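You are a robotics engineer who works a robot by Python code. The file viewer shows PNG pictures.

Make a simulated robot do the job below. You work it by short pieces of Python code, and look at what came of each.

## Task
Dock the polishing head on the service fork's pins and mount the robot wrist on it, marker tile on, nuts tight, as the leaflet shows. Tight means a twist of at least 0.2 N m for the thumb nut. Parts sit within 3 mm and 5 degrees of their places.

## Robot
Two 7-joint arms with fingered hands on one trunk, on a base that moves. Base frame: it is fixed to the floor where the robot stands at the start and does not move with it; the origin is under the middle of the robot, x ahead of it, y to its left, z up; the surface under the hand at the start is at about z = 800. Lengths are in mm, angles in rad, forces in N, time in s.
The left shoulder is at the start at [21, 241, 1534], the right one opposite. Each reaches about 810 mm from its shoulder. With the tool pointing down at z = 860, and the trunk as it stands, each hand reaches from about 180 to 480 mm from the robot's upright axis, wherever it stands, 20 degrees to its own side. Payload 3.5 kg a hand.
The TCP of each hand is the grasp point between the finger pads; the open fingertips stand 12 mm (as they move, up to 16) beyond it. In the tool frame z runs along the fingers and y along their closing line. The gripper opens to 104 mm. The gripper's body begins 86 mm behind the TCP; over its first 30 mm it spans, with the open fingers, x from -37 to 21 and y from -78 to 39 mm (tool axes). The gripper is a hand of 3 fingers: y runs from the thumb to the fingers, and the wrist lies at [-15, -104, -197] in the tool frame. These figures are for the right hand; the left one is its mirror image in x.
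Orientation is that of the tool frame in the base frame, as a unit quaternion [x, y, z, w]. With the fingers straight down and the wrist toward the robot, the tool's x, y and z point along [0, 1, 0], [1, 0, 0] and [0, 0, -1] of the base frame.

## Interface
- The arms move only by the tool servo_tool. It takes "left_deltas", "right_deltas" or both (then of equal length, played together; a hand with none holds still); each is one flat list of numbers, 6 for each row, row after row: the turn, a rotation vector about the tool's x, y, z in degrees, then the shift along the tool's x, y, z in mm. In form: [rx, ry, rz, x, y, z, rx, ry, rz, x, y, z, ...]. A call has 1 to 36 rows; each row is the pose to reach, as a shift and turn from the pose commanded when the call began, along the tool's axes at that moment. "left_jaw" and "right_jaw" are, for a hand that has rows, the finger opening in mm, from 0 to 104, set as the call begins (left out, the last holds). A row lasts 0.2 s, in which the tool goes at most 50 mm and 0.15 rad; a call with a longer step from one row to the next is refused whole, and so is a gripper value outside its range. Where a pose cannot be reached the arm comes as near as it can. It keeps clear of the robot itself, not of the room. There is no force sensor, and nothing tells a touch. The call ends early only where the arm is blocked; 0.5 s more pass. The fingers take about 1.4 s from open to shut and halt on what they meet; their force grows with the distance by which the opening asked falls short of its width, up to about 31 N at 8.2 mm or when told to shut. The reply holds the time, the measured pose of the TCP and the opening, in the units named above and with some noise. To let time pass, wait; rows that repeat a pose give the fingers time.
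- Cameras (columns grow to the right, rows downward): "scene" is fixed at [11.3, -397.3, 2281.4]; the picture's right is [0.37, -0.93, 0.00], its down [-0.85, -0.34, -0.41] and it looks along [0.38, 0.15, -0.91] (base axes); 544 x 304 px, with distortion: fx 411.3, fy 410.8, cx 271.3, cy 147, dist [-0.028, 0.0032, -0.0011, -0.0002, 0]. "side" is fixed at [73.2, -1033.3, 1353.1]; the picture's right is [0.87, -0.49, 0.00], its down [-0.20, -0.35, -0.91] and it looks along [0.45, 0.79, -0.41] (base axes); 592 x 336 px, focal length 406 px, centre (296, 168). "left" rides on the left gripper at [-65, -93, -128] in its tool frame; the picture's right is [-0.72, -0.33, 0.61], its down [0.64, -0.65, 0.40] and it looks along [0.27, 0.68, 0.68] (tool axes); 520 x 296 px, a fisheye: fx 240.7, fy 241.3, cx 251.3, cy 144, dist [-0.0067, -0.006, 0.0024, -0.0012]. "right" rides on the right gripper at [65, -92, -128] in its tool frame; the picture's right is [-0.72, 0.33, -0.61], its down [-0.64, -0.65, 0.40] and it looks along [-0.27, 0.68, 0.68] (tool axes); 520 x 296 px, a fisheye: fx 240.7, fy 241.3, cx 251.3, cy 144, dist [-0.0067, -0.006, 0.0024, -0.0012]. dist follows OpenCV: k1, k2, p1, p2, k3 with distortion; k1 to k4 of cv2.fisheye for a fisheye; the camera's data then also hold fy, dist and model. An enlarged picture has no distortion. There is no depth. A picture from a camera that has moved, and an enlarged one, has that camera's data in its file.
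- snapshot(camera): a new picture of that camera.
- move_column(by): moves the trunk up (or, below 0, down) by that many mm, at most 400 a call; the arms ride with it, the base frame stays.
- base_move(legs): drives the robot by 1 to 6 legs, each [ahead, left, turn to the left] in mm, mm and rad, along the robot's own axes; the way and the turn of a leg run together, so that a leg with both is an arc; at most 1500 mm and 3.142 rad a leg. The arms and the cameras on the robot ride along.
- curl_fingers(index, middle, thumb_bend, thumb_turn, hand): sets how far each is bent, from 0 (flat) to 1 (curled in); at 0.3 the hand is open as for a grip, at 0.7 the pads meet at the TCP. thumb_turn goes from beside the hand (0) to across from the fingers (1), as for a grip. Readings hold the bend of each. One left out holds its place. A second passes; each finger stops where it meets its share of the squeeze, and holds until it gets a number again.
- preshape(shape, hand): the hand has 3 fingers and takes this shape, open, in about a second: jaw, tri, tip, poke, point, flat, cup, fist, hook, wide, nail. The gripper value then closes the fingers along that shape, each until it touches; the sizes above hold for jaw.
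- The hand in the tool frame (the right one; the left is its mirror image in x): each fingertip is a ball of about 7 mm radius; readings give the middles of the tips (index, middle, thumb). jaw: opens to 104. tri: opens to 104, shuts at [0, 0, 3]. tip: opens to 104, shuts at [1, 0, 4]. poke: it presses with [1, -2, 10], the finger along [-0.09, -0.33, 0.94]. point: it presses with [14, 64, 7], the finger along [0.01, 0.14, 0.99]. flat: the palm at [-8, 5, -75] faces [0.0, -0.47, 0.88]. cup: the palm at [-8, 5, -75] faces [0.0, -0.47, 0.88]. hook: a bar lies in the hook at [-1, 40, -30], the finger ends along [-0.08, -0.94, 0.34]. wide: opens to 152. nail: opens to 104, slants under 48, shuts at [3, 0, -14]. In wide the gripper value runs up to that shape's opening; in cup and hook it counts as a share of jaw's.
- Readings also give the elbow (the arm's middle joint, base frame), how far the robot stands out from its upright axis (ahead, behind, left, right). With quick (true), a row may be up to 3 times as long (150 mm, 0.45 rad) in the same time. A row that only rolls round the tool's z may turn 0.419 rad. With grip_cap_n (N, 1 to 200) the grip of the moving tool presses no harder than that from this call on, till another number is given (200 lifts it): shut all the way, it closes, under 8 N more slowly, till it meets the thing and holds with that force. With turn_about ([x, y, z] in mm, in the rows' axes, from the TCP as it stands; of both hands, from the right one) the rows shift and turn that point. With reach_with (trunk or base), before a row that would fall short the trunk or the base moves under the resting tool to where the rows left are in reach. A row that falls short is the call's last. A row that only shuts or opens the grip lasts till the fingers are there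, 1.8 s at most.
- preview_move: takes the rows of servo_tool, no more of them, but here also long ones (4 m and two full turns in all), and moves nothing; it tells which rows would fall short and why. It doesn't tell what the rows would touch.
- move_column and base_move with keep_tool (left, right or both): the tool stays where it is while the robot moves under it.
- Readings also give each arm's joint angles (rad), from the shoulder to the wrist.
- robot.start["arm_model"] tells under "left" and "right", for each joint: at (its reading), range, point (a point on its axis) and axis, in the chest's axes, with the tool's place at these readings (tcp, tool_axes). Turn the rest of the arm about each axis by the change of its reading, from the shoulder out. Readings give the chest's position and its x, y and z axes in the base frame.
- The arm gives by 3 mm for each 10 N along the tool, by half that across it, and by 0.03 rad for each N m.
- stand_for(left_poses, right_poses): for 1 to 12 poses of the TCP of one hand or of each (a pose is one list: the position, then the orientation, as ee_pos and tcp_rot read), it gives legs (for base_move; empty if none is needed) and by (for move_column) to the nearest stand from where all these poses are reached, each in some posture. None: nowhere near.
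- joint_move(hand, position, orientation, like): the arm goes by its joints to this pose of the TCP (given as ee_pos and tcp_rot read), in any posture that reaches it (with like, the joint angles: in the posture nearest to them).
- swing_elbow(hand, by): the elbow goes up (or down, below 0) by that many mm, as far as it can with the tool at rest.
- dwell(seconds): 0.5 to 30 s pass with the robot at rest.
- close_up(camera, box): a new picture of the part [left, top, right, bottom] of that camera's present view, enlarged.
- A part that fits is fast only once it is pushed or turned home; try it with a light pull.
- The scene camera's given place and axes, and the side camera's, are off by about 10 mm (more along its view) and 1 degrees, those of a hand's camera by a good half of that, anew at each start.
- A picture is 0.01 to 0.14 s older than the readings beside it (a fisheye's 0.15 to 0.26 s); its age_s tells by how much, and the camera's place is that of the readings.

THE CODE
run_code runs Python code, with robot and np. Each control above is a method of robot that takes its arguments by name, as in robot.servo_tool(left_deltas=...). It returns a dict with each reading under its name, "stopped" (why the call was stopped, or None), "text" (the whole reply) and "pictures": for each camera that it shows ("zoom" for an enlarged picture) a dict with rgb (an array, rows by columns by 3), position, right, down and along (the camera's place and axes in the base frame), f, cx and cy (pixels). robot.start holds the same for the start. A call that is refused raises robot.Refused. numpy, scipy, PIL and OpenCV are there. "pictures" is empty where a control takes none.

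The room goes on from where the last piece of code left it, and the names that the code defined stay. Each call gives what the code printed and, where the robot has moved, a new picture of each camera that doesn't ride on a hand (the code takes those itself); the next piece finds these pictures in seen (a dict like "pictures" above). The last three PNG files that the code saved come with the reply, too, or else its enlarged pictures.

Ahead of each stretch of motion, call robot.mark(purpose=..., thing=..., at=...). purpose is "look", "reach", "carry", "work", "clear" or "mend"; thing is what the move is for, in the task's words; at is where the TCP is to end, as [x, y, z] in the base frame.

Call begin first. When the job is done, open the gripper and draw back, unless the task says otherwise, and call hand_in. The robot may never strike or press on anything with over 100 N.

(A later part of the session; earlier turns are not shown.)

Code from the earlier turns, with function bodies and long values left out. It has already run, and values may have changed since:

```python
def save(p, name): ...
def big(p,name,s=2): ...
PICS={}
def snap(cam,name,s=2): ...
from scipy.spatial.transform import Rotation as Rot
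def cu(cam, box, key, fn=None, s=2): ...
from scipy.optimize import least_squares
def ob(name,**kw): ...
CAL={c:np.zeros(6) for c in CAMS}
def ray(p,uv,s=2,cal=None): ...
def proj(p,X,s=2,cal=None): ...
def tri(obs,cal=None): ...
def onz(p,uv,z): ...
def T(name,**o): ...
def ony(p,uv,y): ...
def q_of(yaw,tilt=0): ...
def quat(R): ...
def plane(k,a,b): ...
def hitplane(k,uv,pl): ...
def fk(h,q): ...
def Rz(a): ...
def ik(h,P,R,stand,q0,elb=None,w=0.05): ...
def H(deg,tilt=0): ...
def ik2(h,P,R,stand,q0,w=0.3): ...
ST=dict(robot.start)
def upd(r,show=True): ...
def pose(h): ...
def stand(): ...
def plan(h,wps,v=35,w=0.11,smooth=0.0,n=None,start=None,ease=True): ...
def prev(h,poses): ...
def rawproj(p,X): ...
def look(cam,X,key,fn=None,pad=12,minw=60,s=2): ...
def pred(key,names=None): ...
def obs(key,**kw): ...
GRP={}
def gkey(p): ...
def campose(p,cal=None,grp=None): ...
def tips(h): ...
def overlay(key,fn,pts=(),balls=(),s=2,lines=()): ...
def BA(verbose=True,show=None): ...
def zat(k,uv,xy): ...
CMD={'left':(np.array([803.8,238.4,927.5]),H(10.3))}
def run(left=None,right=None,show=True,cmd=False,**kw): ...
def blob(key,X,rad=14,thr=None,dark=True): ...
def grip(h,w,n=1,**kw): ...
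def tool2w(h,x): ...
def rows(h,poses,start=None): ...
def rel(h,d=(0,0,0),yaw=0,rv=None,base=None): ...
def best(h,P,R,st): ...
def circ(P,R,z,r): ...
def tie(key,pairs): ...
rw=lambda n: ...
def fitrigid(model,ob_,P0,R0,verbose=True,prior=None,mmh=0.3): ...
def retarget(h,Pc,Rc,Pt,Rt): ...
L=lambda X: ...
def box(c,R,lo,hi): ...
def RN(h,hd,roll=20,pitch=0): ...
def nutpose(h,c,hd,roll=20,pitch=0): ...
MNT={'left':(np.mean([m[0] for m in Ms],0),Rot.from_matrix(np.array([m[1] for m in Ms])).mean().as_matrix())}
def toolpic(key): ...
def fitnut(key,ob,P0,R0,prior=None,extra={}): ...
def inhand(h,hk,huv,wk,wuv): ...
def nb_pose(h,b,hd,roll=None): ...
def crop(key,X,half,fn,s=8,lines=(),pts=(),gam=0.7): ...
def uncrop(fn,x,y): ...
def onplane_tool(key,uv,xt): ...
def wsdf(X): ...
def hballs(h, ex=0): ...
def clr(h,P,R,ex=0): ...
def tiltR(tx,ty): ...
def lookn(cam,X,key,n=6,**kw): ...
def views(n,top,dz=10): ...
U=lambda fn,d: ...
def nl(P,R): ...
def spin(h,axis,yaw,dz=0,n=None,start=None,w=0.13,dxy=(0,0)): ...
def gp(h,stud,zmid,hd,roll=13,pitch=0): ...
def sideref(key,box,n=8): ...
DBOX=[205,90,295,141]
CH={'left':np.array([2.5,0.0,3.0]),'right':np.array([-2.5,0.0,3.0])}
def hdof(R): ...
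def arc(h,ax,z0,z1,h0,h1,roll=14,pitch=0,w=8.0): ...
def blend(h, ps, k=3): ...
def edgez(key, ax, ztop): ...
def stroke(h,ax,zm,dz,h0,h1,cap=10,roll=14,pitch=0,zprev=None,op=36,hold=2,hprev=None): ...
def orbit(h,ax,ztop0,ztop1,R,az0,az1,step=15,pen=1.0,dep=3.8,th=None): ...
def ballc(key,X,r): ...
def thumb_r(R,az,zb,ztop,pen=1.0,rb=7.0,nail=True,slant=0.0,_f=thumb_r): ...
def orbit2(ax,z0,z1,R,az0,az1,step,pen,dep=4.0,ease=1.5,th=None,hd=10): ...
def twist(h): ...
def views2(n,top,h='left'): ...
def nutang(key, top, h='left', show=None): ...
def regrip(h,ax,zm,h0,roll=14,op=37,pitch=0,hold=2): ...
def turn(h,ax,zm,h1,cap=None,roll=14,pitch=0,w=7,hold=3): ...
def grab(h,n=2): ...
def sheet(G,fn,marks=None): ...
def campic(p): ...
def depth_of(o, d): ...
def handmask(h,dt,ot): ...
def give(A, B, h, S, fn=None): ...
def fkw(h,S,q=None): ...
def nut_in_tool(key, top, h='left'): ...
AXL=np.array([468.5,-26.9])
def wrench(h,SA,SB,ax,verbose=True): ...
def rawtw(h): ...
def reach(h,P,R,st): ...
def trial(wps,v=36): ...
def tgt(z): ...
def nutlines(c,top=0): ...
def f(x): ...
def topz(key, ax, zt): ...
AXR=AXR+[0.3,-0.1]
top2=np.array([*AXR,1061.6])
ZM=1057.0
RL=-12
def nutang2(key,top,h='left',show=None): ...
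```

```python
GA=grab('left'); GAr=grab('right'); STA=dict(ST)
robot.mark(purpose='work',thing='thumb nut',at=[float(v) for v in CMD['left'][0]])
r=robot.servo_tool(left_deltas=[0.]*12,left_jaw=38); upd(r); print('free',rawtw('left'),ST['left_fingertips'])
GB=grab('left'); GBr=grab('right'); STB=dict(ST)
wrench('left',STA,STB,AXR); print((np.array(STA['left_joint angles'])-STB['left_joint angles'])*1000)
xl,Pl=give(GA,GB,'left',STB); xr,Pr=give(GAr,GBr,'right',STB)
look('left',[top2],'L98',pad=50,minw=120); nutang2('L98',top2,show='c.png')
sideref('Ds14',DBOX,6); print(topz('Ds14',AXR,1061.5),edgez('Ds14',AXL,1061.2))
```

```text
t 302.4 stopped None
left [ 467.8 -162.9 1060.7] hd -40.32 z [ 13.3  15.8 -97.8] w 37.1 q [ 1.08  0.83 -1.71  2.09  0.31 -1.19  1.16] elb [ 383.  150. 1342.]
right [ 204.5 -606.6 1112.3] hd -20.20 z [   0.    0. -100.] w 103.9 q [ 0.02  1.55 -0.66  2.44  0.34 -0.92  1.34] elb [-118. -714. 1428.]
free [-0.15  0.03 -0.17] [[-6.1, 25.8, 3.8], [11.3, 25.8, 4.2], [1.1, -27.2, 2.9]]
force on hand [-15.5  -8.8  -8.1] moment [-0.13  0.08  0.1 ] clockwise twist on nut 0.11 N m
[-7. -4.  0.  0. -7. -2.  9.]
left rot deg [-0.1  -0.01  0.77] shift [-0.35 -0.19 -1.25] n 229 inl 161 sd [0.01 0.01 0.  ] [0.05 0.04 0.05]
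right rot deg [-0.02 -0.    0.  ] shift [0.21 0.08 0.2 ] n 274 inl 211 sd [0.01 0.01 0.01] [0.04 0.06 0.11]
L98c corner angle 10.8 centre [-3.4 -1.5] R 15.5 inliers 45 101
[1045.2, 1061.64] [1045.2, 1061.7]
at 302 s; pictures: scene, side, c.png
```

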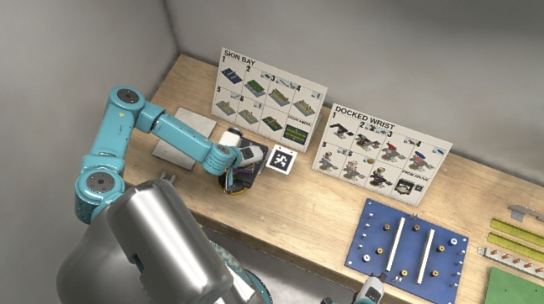

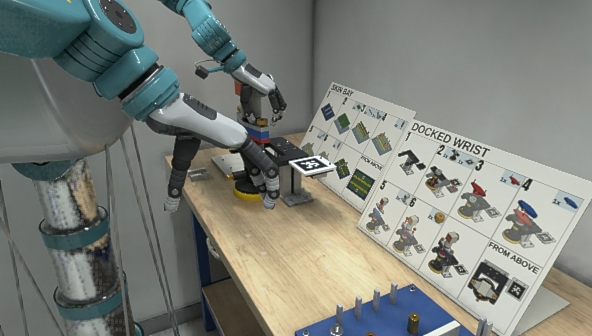

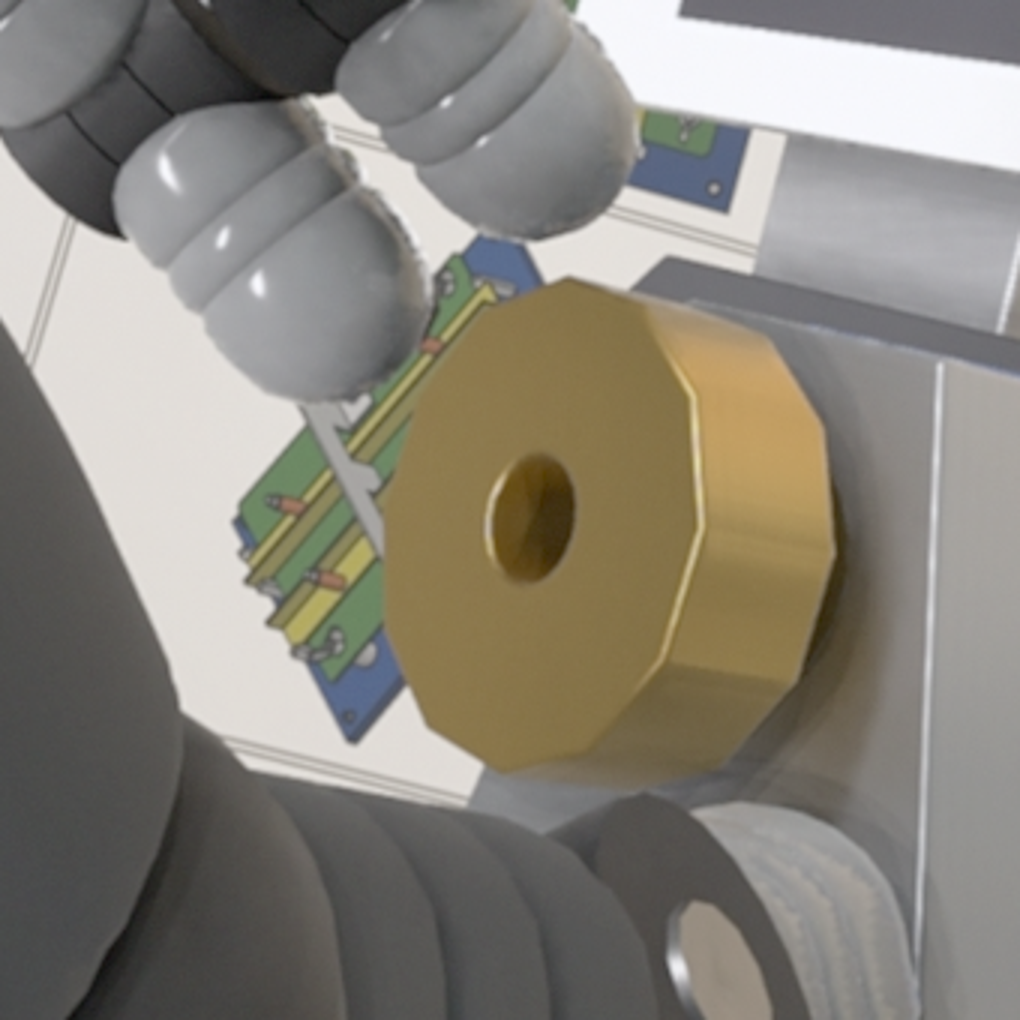

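```python
print({k:np.round(v,4) for k,v in CAL.items()}); print({k:np.round(v,3) for k,v in GRP.items()})
def mount(h):
    p=dict(robot.close_up(camera=h,box=[200,100,300,200])['pictures']['zoom']); o,Rc=campic(p); P,R=pose(h)
    return R.T@(o-P),R.T@Rc
for h in('left','right'):
    o,Rc=mount(h); d=CAL[h]; print(h,o.round(1),np.round(Rc,3).tolist(),(Rc@d[3:]).round(2))
print(MNT['left'][0],np.round(MNT['left'][1],4).tolist())
CH['right']=np.array([-3.0,0,3.2]); q0=np.array(ST['right_joint angles'])
for hd in (40,30,15,0,-15,-30):
    g=gp('right',AXR,ZM,hd,12); b=None
    for qq in (q0,np.array([0.5,0.5,-0.8,1.7,0.2,-1.3,1.0]),np.array([0.2,0.6,-0.3,1.8,0.3,-1.2,0.8])):
        q,e,pts_,m=ik2('right',*g,stand(),qq)
        if e<1 and (b is None or m>b[1]): b=(q.round(2),round(m,2),pts_[3].round())
    print(hd,clr('right',*g,7),b)
```

```text
{'scene': array([ 0.02,  0.02, -0.  , -3.53,  7.52, -9.86]), 'side': array([ 0.01, -0.  , -0.  , -1.95,  5.72, -8.95]), 'left': array([ 0.  ,  0.  , -0.01,  2.49,  2.56, 11.64]), 'right': array([-0.  , -0.  ,  0.01, -1.09, -3.06,  2.09]), 'lt': array([ 0.  ,  0.  , -0.01,  3.89,  3.26, 11.64])}
{('left', np.float64(315.3), np.float64(196.8), np.float64(1340.0)): array([-0.  , -0.  , -0.  ,  0.57,  0.02,  0.2 ]), ('left', np.float64(452.4), np.float64(-86.5), np.float64(1339.5)): array([-0.  ,  0.  , -0.  ,  0.05,  0.74,  0.48]), ('left', np.float64(466.0), np.float64(-31.4), np.float64(1129.9)): array([ 0.  , -0.  , -0.  ,  0.02, -1.68,  0.68]), ('left', np.float64(612.1), np.float64(126.6), np.float64(1155.6)): array([ 0.  ,  0.  , -0.  , -0.15, -0.41, -0.42]), ('left', np.float64(753.4), np.float64(135.2), np.float64(1135.7)): array([-0.  ,  0.  ,  0.  ,  0.04,  0.11, -0.03]), ('left', np.float64(753.9), np.float64(134.9), np.float64(1094.9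)): array([ 0.  ,  0.  , -0.  ,  0.25, -0.1 ,  0.03]), ('right', np.float64(308.3), np.float64(-15.9), np.float64(1271.4)): array([ 0.  ,  0.  ,  0.  ,  0.22, -0.2 , -0.18]), ('right', np.float64(354.8), np.float64(-276.0), np.float64(1271.8)): array([ 0.  , -0.  ,  0.  , -0.31, -0.17,  0.07]), ('left', np.float64(282.6), np.float64(84.4), np.float64(1000.4)): array([ 0.  , -0.  ,  0.  , -0.19,  0.03,  0.02]), ('left', np.float64(374.8), np.float64(-158.7), np.float64(1176.7)): array([-0.  , -0.01,  0.  , -1.28,  0.3 , -0.21]), ('left', np.float64(464.1), np.float64(101.6), np.float64(1031.0)): array([-0.  ,  0.  ,  0.  ,  0.32,  0.34, -0.64]), ('left', np.float64(373.2), np.float64(-176.9), np.float64(1213.7)): array([0., 0., 0., 0., 0., 0.]), ('right', np.float64(138.9), np.float64(-514.1), np.float64(1166.9)): array([-0.  ,  0.  , -0.  ,  0.07,  0.35,  0.14])}
left [ -63.5  -90.9 -128.3] [[-0.721, 0.639, 0.267], [-0.325, -0.653, 0.684], [0.612, 0.407, 0.678]] [ 2.96  5.49 10.46]
right [  64.5  -95.8 -129.6] [[-0.718, -0.643, -0.267], [0.328, -0.651, 0.685], [-0.614, 0.404, 0.678]] [2.19 3.06 0.85]
[ -64.68  -91.31 -129.6 ] [[-0.7194, 0.6406, 0.2685], [-0.326, -0.6528, 0.6838], [0.6133, 0.4045, 0.6784]]
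40 (np.float64(2.9), np.int64(9)) (array([ 1.01, -0.08, -1.46,  1.13,  1.1 , -0.79,  0.18]), np.float64(0.33), array([ 222., -463., 1296.]))
30 (np.float64(8.9), np.int64(9)) (array([ 0.98, -0.05, -1.47,  1.22,  0.87, -0.82,  0.51]), np.float64(0.35), array([ 217., -467., 1290.]))
15 (np.float64(20.1), np.int64(9)) (array([ 0.95, -0.06, -1.48,  1.31,  0.58, -0.94,  0.94]), np.float64(0.34), array([ 212., -464., 1281.]))
0 (np.float64(29.4), np.int64(7)) (array([ 0.92, -0.1 , -1.5 ,  1.34,  0.39, -1.1 ,  1.28]), np.float64(0.3), array([ 210., -450., 1276.]))
-15 (np.float64(25.3), np.int64(4)) (array([ 0.91, -0.17, -1.52,  1.31,  0.27, -1.27,  1.55]), np.float64(0.23), array([ 210., -428., 1274.]))
-30 (np.float64(14.7), np.int64(4)) (array([ 0.89, -0.27, -1.53,  1.22,  0.22, -1.43,  1.78]), np.float64(0.14), array([ 211., -399., 1277.]))
at 302 s; pictures: 1227_zoom.png, 1228_zoom.png
```

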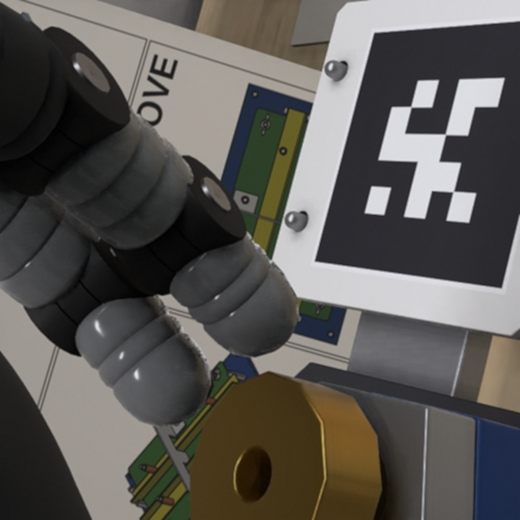

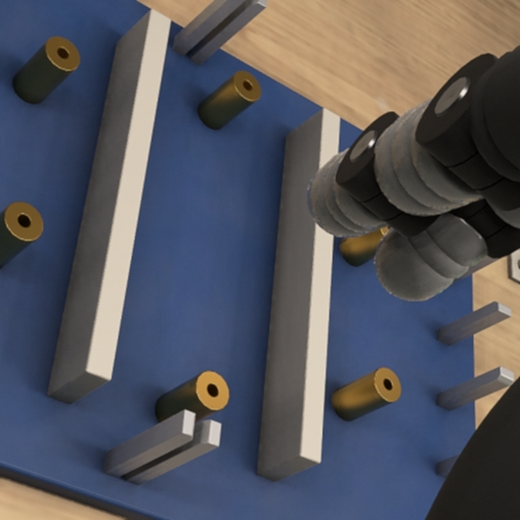

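```python
o,Rc=mount('right'); MNT['right']=(np.array([65.,-92,-128]),Rc); CAL['rt']=CAL['right'].copy()
RR=10; ZR=1057.6
P0_,R0_=CMD['left']
pl=[(P0_+[0,-1,6],R0_)]
pl+=plan('left',[(P0_+[3,-12,60],RN('left',-32,-12)),(np.array([482,-180,1200.]),RN('left',-24,-10,3)),(np.array([495,-20,1200.]),RN('left',-20,0,6)),(np.array([480,80,1150.]),RN('left',-15,0,3)),(np.array([450,115,1080.]),RN('left',-10,0))],v=42,w=0.11,smooth=0.5,start=pl[-1])
CMD['right']=pose('right'); g=gp('right',AXR,ZR+0.5,28,RR)
pr=plan('right',[(np.array([330,-400,1135.]),RN('right',5,5)),(g[0]+[-8,-35,62],g[1]),(g[0]+[0,-3,24],g[1])],v=34,w=0.1,smooth=0.5,start=CMD['right'])[:-1]+[(g[0]+[0,-z/8,z],g[1]) for z in (16,7,2,0)]
print(len(pl),len(pr))
n=max(len(pl),len(pr)); pl=pl+[pl[-1]]*(n-len(pl)); pr=[CMD['right']]*(n-len(pr))+pr
ql=np.array(ST['left_joint angles']); qr=np.array(ST['right_joint angles'])
for a,b in zip(pl,pr):
    ql,e1,p1,m1=ik2('left',*a,stand(),ql); qr,e2,p2,m2=ik2('right',*b,stand(),qr)
    print(a[0].round(),clr('left',*a,7)[0],round(m1,2),'|',b[0].round(),clr('right',*b,10)[0],round(m2,2),'gap',round(np.linalg.norm(a[0]-b[0])),round(np.linalg.norm(p1[6]-p2[6])))
r=robot.preview_move(left_deltas=rows('left',pl,CMD['left']),right_deltas=rows('right',pr,CMD['right'])); print(r['text'])
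```

```text
15 21
[ 466. -165. 1066.] 12.5 0.41 | [ 210. -597. 1113.] 470.4 0.07 gap 505 529
[ 467. -168. 1079.] 17.0 0.39 | [ 222. -578. 1115.] 454.4 0.06 gap 480 505
[ 469. -173. 1106.] 22.5 0.36 | [ 239. -550. 1119.] 430.7 0.05 gap 442 468
[ 474. -177. 1147.] 30.3 0.31 | [ 256. -521. 1122.] 407.2 0.06 gap 408 435
[ 480. -176. 1184.] 42.8 0.27 | [ 273. -493. 1125.] 378.0 0.08 gap 383 412
[ 484. -151. 1199.] 36.2 0.21 | [ 291. -465. 1128.] 343.5 0.11 gap 375 412
[ 488. -111. 1200.] 30.3 0.14 | [ 308. -436. 1131.] 309.4 0.15 gap 378 426
[ 491.  -70. 1200.] 31.6 0.1 | [ 325. -408. 1134.] 275.6 0.2 gap 382 442
[ 493.  -29. 1198.] 43.2 0.1 | [ 343. -380. 1134.] 242.2 0.27 gap 386 457
[ 491.    8. 1186.] 64.0 0.11 | [ 360. -351. 1132.] 209.3 0.36 gap 386 463
[ 485.   45. 1167.] 94.0 0.14 | [ 378. -323. 1131.] 177.1 0.45 gap 385 466
[ 478.   77. 1146.] 122.4 0.18 | [ 396. -295. 1129.] 146.2 0.55 gap 381 466
[ 465.   98. 1114.] 140.2 0.22 | [ 414. -267. 1128.] 115.9 0.67 gap 368 456
[ 455.  109. 1091.] 150.7 0.26 | [ 431. -238. 1126.] 85.6 0.6 gap 350 441
[ 450.  115. 1080.] 151.8 0.27 | [ 448. -210. 1123.] 55.6 0.51 gap 328 423
[ 450.  115. 1080.] 151.8 0.27 | [ 460. -186. 1110.] 29.7 0.44 gap 302 400
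[ 450.  115. 1080.] 151.8 0.27 | [ 464. -171. 1094.] 15.2 0.39 gap 287 386
[ 450.  115. 1080.] 151.8 0.27 | [ 466. -163. 1078.] 8.2 0.36 gap 279 378
[ 450.  115. 1080.] 151.8 0.27 | [ 466. -162. 1069.] 7.3 0.35 gap 278 377
[ 450.  115. 1080.] 151.8 0.27 | [ 466. -162. 1064.] 7.9 0.35 gap 277 377
[ 450.  115. 1080.] 151.8 0.27 | [ 466. -161. 1062.] 8.4 0.34 gap 277 377
every row is in reach
left fingertips at the last pose, as now bent (base frame): [[477.0, 106.0, 1076.0], [480.0, 122.0, 1076.0], [426.0, 122.0, 1077.0]]
right fingertips at the last pose, as now bent (base frame): [[512.0, -127.0, 1061.0], [521.0, -141.0, 1057.0], [412.0, -187.0, 1061.0]]
at 302 s; pictures: scene, side, 1229_zoom.png
```

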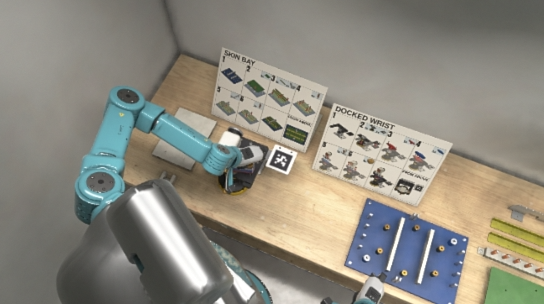

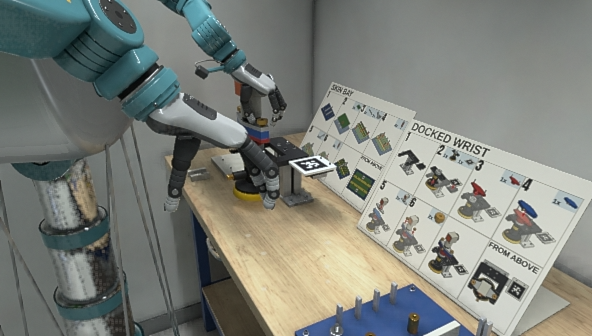

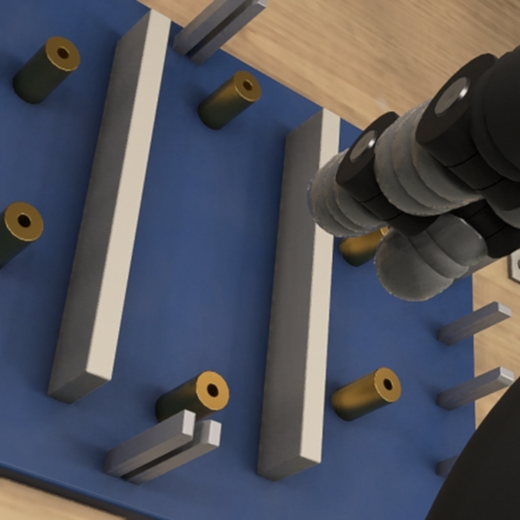

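```python
for i,(a,b) in enumerate(zip(pl,pr)):
    CL,rl=hballs('left',0); CR,rr=hballs('right',0)
    A=a[0]+CL@a[1].T; B=b[0]+CR@b[1].T
    d=np.linalg.norm(A[:,None]-B[None],axis=2)-rl[:,None]-rr[None]
    print(i,a[0].round(),round(hdof(a[1])),clr('left',*a),'|',b[0].round(),round(hdof(b[1])),clr('right',*b),'| gap',d.min().round())
print(ST['right_shape'],ST['right_gripper_width'],ST['right_bend'],ST['left_shape'])
```

```text
0 [ 466. -165. 1066.] -40 (np.float64(12.5), np.int64(21)) | [ 210. -597. 1113.] -19 (np.float64(470.4), np.int64(23)) | gap 349.0
1 [ 467. -168. 1079.] -38 (np.float64(19.1), np.int64(3)) | [ 222. -578. 1115.] -17 (np.float64(454.4), np.int64(23)) | gap 325.0
2 [ 469. -173. 1106.] -34 (np.float64(25.4), np.int64(2)) | [ 239. -550. 1119.] -13 (np.float64(430.7), np.int64(23)) | gap 287.0
3 [ 474. -177. 1147.] -30 (np.float64(33.2), np.int64(2)) | [ 256. -521. 1122.] -10 (np.float64(407.2), np.int64(23)) | gap 254.0
4 [ 480. -176. 1184.] -26 (np.float64(45.6), np.int64(0)) | [ 273. -493. 1125.] -6 (np.float64(379.1), np.int64(9)) | gap 232.0
5 [ 484. -151. 1199.] -24 (np.float64(38.1), np.int64(0)) | [ 291. -465. 1128.] -3 (np.float64(344.9), np.int64(9)) | gap 233.0
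6 [ 488. -111. 1200.] -23 (np.float64(30.9), np.int64(0)) | [ 308. -436. 1131.] 1 (np.float64(311.0), np.int64(9)) | gap 245.0
7 [ 491.  -70. 1200.] -21 (np.float64(31.6), np.int64(0)) | [ 325. -408. 1134.] 4 (np.float64(277.4), np.int64(9)) | gap 260.0
8 [ 493.  -29. 1198.] -20 (np.float64(42.6), np.int64(7)) | [ 343. -380. 1134.] 7 (np.float64(244.1), np.int64(9)) | gap 275.0
9 [ 491.    8. 1186.] -19 (np.float64(64.9), np.int64(7)) | [ 360. -351. 1132.] 10 (np.float64(211.2), np.int64(9)) | gap 281.0
10 [ 485.   45. 1167.] -17 (np.float64(94.8), np.int64(8)) | [ 378. -323. 1131.] 14 (np.float64(179.1), np.int64(9)) | gap 283.0
11 [ 478.   77. 1146.] -15 (np.float64(122.9), np.int64(9)) | [ 396. -295. 1129.] 17 (np.float64(148.0), np.int64(9)) | gap 284.0
12 [ 465.   98. 1114.] -12 (np.float64(140.5), np.int64(10)) | [ 414. -267. 1128.] 20 (np.float64(117.9), np.int64(9)) | gap 275.0
13 [ 455.  109. 1091.] -11 (np.float64(150.7), np.int64(23)) | [ 431. -238. 1126.] 23 (np.float64(87.9), np.int64(9)) | gap 261.0
14 [ 450.  115. 1080.] -10 (np.float64(151.8), np.int64(23)) | [ 448. -210. 1123.] 26 (np.float64(58.2), np.int64(9)) | gap 246.0
15 [ 450.  115. 1080.] -10 (np.float64(151.8), np.int64(23)) | [ 460. -186. 1110.] 28 (np.float64(32.5), np.int64(9)) | gap 223.0
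16 [ 450.  115. 1080.] -10 (np.float64(151.8), np.int64(23)) | [ 464. -171. 1094.] 28 (np.float64(18.0), np.int64(9)) | gap 207.0
17 [ 450.  115. 1080.] -10 (np.float64(151.8), np.int64(23)) | [ 466. -163. 1078.] 28 (np.float64(10.0), np.int64(9)) | gap 198.0
18 [ 450.  115. 1080.] -10 (np.float64(151.8), np.int64(23)) | [ 466. -162. 1069.] 28 (np.float64(9.0), np.int64(9)) | gap 197.0
19 [ 450.  115. 1080.] -10 (np.float64(151.8), np.int64(23)) | [ 466. -162. 1064.] 28 (np.float64(9.5), np.int64(9)) | gap 196.0
20 [ 450.  115. 1080.] -10 (np.float64(151.8), np.int64(23)) | [ 466. -161. 1062.] 28 (np.float64(9.9), np.int64(9)) | gap 196.0
jaw 103.9 [0.3, 0.3, 0.3, 0.97] jaw
at 302 s; pictures: none, as the robot has not moved
```

```python
robot.mark(purpose='reach',thing='right thumb nut',at=[float(x) for x in pr[-1][0]])
r=run(left=pl,right=pr,cmd=True,right_jaw=44)
twist('right')
lookn('right',[np.array([AXR[0],AXR[1],1057])],'R1',pad=60,minw=200)
print(PICS['R1']['rgb'].shape)
from PIL import Image
Image.fromarray(np.asarray(PICS['R1']['rgb']).astype(np.uint8)).resize((1040,1040) if PICS['R1']['rgb'].shape[0]==PICS['R1']['rgb'].shape[1] else (1040,592)).save('/tmp/a.png')
s=robot.snapshot(camera='right'); Image.fromarray(s['pictures']['right']['rgb']).resize((1040,592)).save('/tmp/b.png')
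```

```text
t 306.9 stopped None
left [ 452.1  116.4 1079.5] hd -10.14 z [  -0.7   -0.1 -100. ] w 37.1 q [ 1.02  1.71 -1.8   2.22  0.24 -0.64  1.47] elb [ 219.  317. 1454.]
right [ 464.4 -160.6 1063.3] hd 28.44 z [ -8.3  14.9 -98.5] w 44.2 q [ 0.93 -0.07 -1.39  1.25  0.73 -0.91  0.54] elb [ 211. -462. 1277.]
pos err [-1.2  0.7  1.5] rot err deg [-0.21  0.01  0.44] -> about z 0.25 N m [[6.2, 29.5, 3.9], [-10.4, 29.1, 3.6], [0.7, -29.7, 3.4]] [0.53, 0.53, 0.52, 1.0]
(520, 520, 3)
at 307 s; pictures: scene, side, a.png, b.png
```

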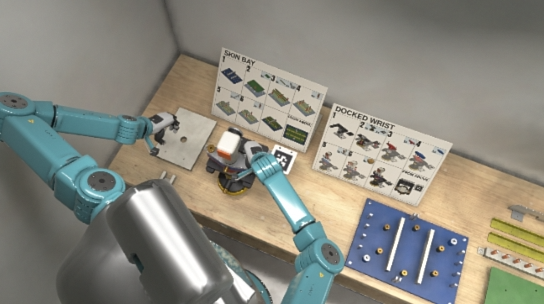

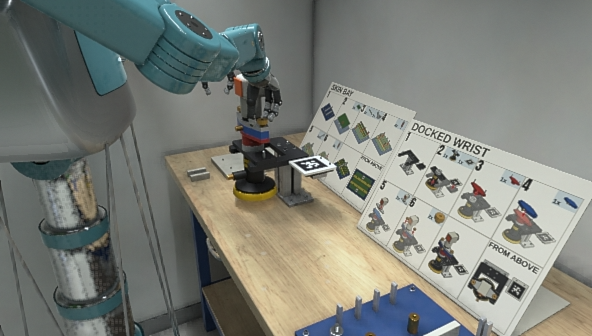

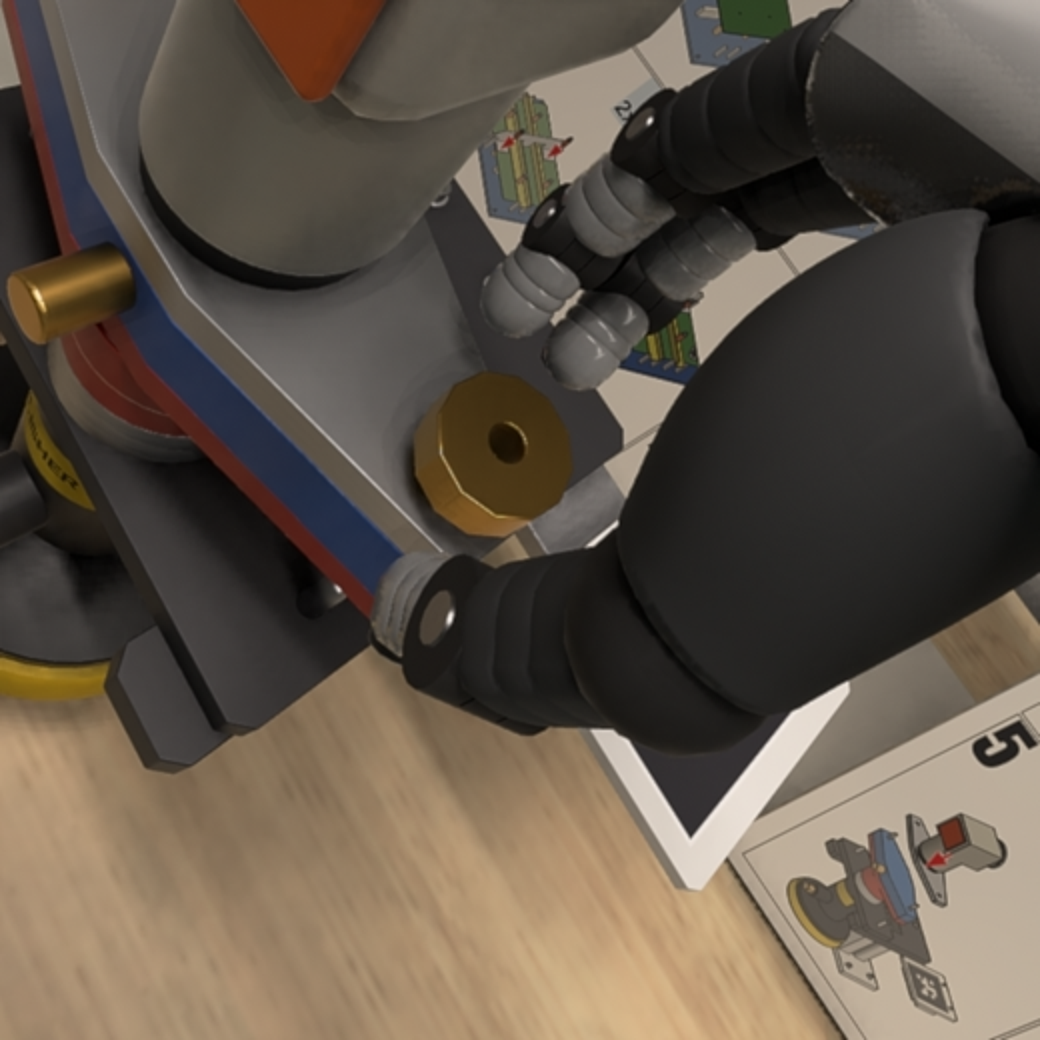

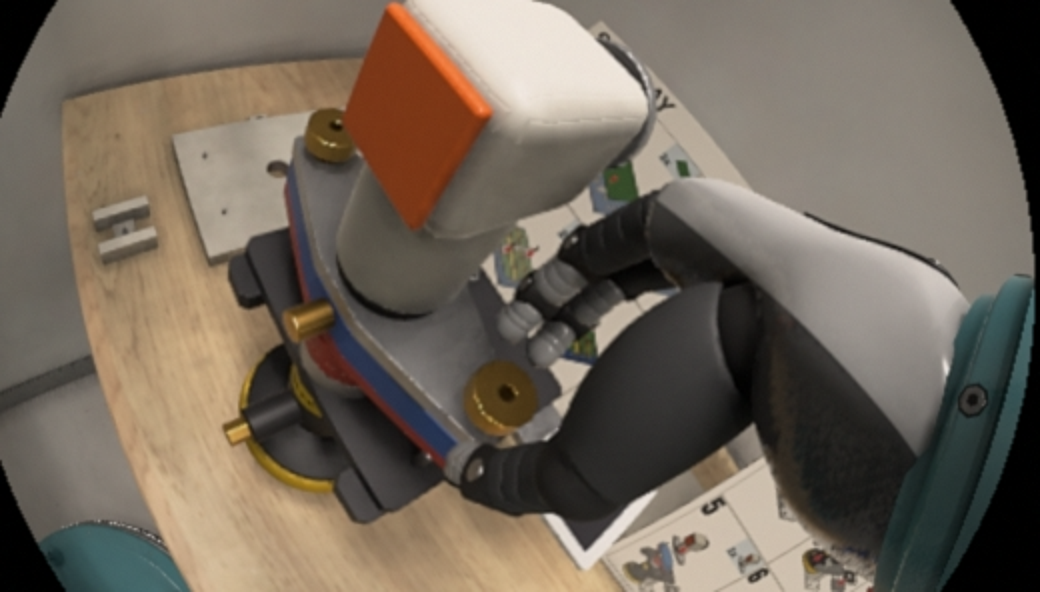

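```python
T=tips('right')
def ring(c,r=13.5,z=0): return [np.array([c[0]+r*np.cos(t),c[1]+r*np.sin(t),c[2]+z]) for t in np.linspace(0,2*np.pi,49)]
overlay('R1','/tmp/a.png',pts=T+[top2],balls=[(t,7) for t in T],lines=[ring(top2)])
sideref('S1',[225,85,295,125],n=6)
overlay('S1','/tmp/b.png',pts=T+[top2],balls=[(t,7) for t in T],lines=[ring(top2)])
nutang('R1',top2,'right')
print(T)
```

```text
R1 corner angle 9.4 centre [-3.1  3. ] R 13.1 inliers 99 101
[array([ 487.11, -140.6 , 1060.46]), array([ 494.57, -155.22, 1057.93]), array([ 437.67, -173.63, 1060.12])]
at 307 s; pictures: a.png, b.png
```

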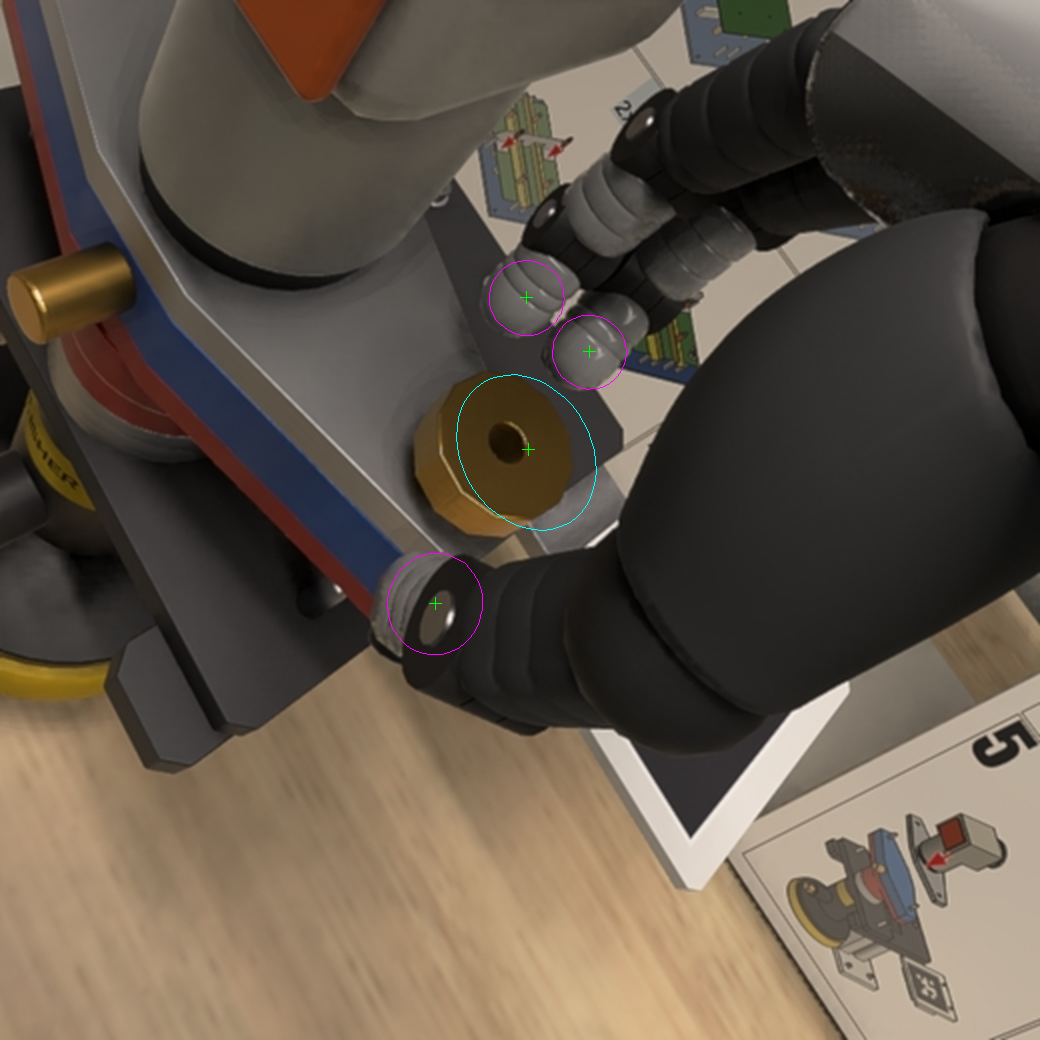

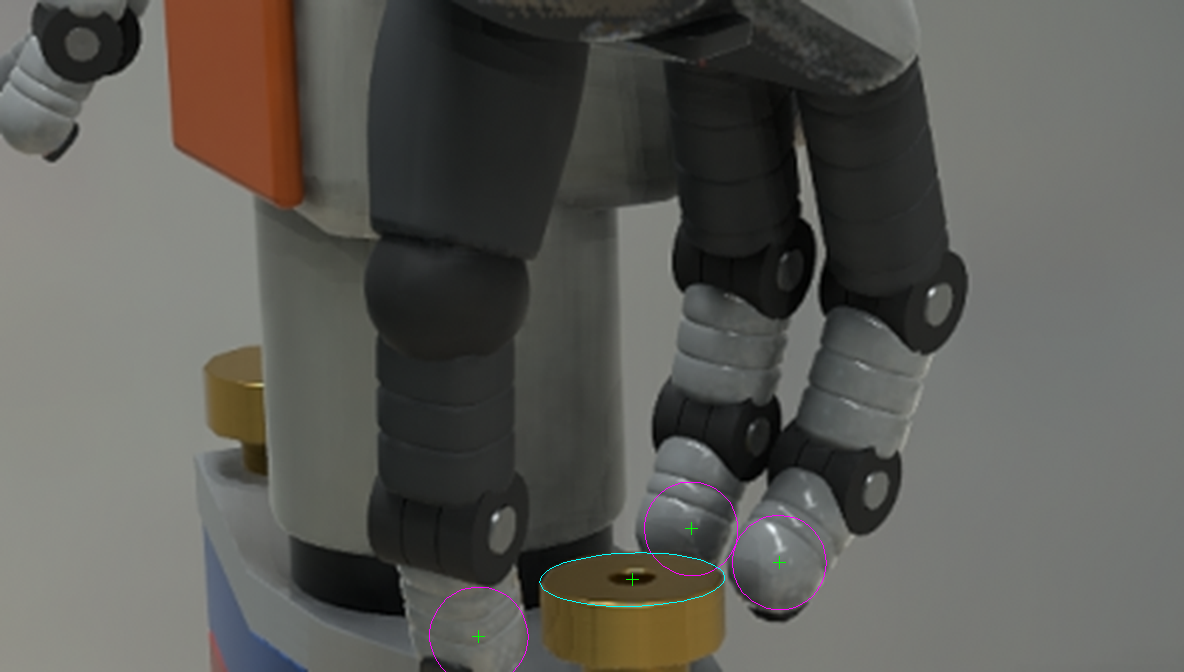

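```python
lookn('right',T+[top2],'R2',pad=14,minw=60)
overlay('R2','/tmp/a.png',pts=T+[top2],balls=[(t,7) for t in T],lines=[ring(top2)])
lookn('side',T+[top2],'S2',pad=8,minw=30)
overlay('S2','/tmp/b.png',pts=T+[top2],balls=[(t,7) for t in T],lines=[ring(top2)])
for k in('R2','S2'): print(k,PICS[k]['f'],PICS[k]['rgb'].shape,proj(k,np.array(T+[top2])).round(1))
acc=[];accq=[]
for i in range(10):
    r=robot.snapshot(camera='side'); 
    if 'right_ee_pos' in r: acc.append(r['right_ee_pos'])
print(np.array(acc))
```

```text
R2 1188.2 (520, 520, 3) [[555.  142.2]
 [704.4 271.6]
 [336.5 871. ]
 [559.5 504.1]]
S2 6194.2 (336, 592, 3) [[711.2 258.8]
 [871.1 320.1]
 [325.1 453.9]
 [604.2 350.5]]
[]
at 307 s; pictures: a.png, b.png
```

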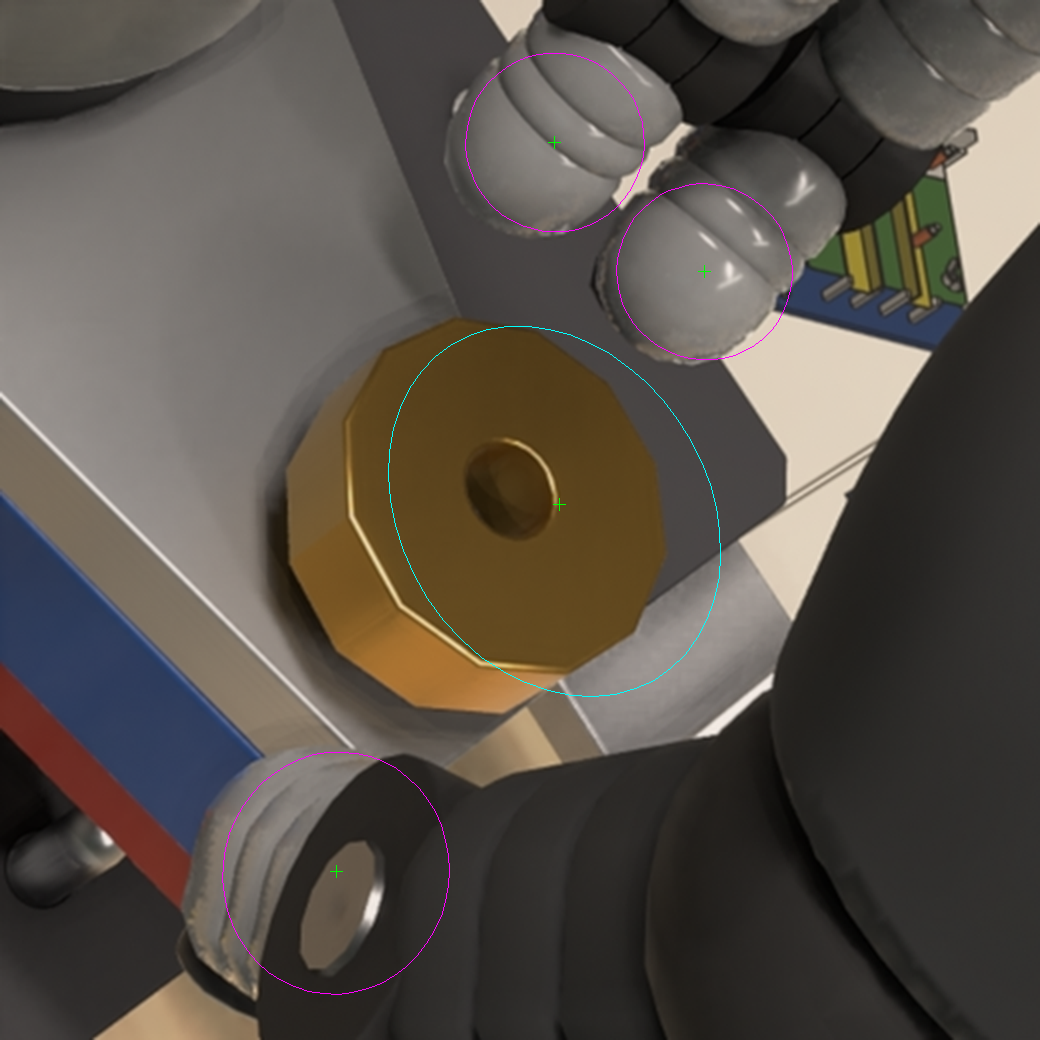

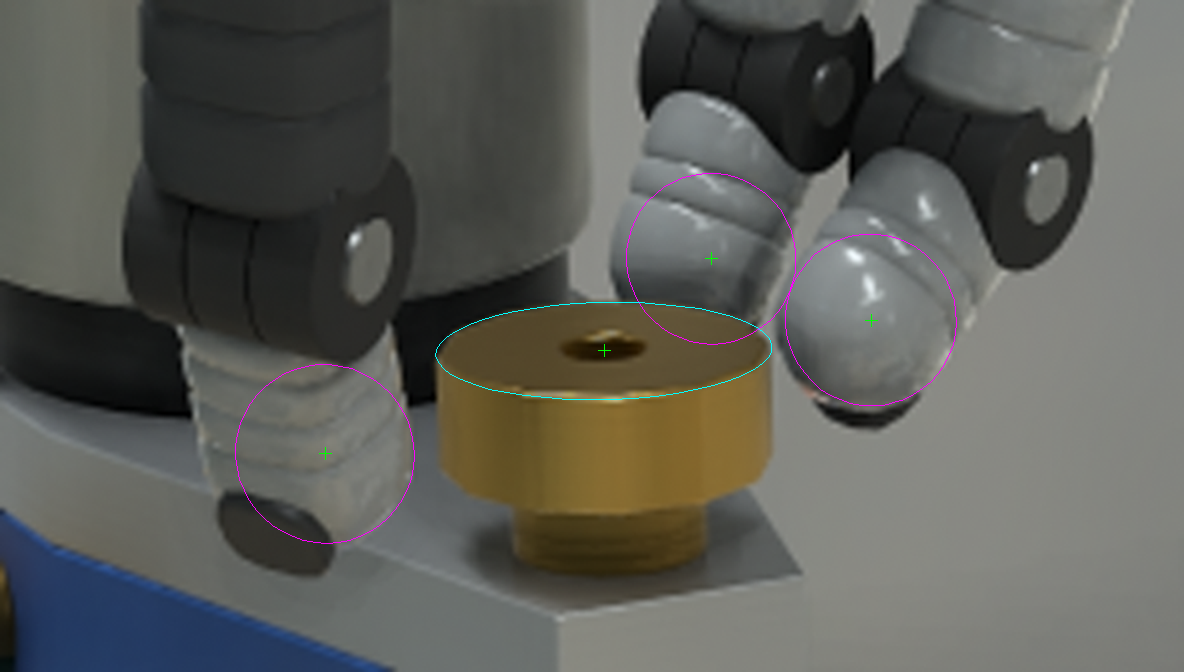

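```python
P,R=pose('right')
for k in('R1','R2'):
    p=PICS[k]; print(k,(R.T@(np.array(p['position'])-P)).round(1),p.get('right') is not None, list(p.keys()))
pos=[]
for i in range(6):
    r=robot.snapshot(camera='right'); p=r['pictures']['right']; pos.append(p['position']); 
print(np.array(pos)); print(r.keys()); print(r['text'][:600])
o,Rc=MNT['right']; print(P+R@o, CMD['right'][0]+CMD['right'][1]@o)
print(np.degrees(Rot.from_matrix(campic(p)[1]@(CMD['right'][1]@Rc).T).as_rotvec()))
```

```text
R1 [  67.1  -93.4 -125.9] True ['position', 'right', 'down', 'along', 'f', 'cx', 'cy', 'age_s', 'rgb', 'cam', 'tool', '_R']
R2 [  67.1  -93.4 -125.9] True ['position', 'right', 'down', 'along', 'f', 'cx', 'cy', 'age_s', 'rgb', 'cam', 'tool', '_R']
[[ 361.2 -165.7 1199. ]
 [ 361.2 -165.7 1199. ]
 [ 361.2 -165.7 1199. ]
 [ 361.2 -165.7 1199. ]
 [ 361.2 -165.7 1199. ]
 [ 361.2 -165.7 1199. ]]
dict_keys(['stopped', 'text', 'taken', 'pictures'])
taken
[ 363.62 -167.16 1200.68] [ 364.76 -167.58 1199.11]
[-0.17 -0.04  0.13]
at 307 s; pictures: none, as the robot has not moved
```

```python
AX2=np.array([AXR[0]+1.6,AXR[1]+0.85]); Z2=ZR-1.8
g=gp('right',AX2,Z2,28,RR); print(clr('right',*g))
robot.mark(purpose='reach',thing='right thumb nut',at=[float(x) for x in g[0]])
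r=run(right=[g]*4,cmd=True,right_jaw=0,grip_cap_n=8)
twist('right')
def cfit(T,R=20.3):
    T=np.array(T)[:,:2]*[np.cos(np.radians(0)),1]
    s=least_squares(lambda x:np.linalg.norm(T-x[:2],axis=1)-x[2],[-3,0,20]); return s.x.round(2)
print('nut in tool',cfit(ST['right_fingertips']))
T=tips('right'); print(np.array(T).round(1))
lookn('right',T+[top2],'R3',pad=14,minw=60)
overlay('R3','/tmp/a.png',pts=T+[top2],balls=[(t,7) for t in T],lines=[ring(top2)])
lookn('side',T+[top2],'S3',pad=8,minw=30)
overlay('S3','/tmp/b.png',pts=T+[top2],balls=[(t,7) for t in T],lines=[ring(top2)])
```

```text
(np.float64(9.5), np.int64(10))
t 308.1 stopped None
left [ 452.1  116.4 1079.7] hd -10.14 z [  -0.7   -0.1 -100. ] w 37.1 q [ 1.02  1.71 -1.8   2.23  0.24 -0.64  1.47] elb [ 219.  317. 1454.]
right [ 465.1 -159.5 1060.9] hd 28.44 z [ -8.3  14.9 -98.5] w 24.8 q [ 0.95 -0.07 -1.42  1.24  0.75 -0.89  0.55] elb [ 211. -458. 1280.]
pos err [-2.1  0.9  1.4] rot err deg [-0.21  0.01  0.44] -> about z 0.25 N m [[6.4, 16.6, 3.6], [-11.0, 19.7, 4.1], [0.9, -20.2, 2.9]] [0.62, 0.61, 0.6, 1.0]
nut in tool [-5.61 -0.42 20.83]
[[ 476.4 -145.5 1058.4]
 [ 487.2 -159.  1054.9]
 [ 446.7 -167.9 1058.2]]
at 308 s; pictures: scene, side, a.png, b.png
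```

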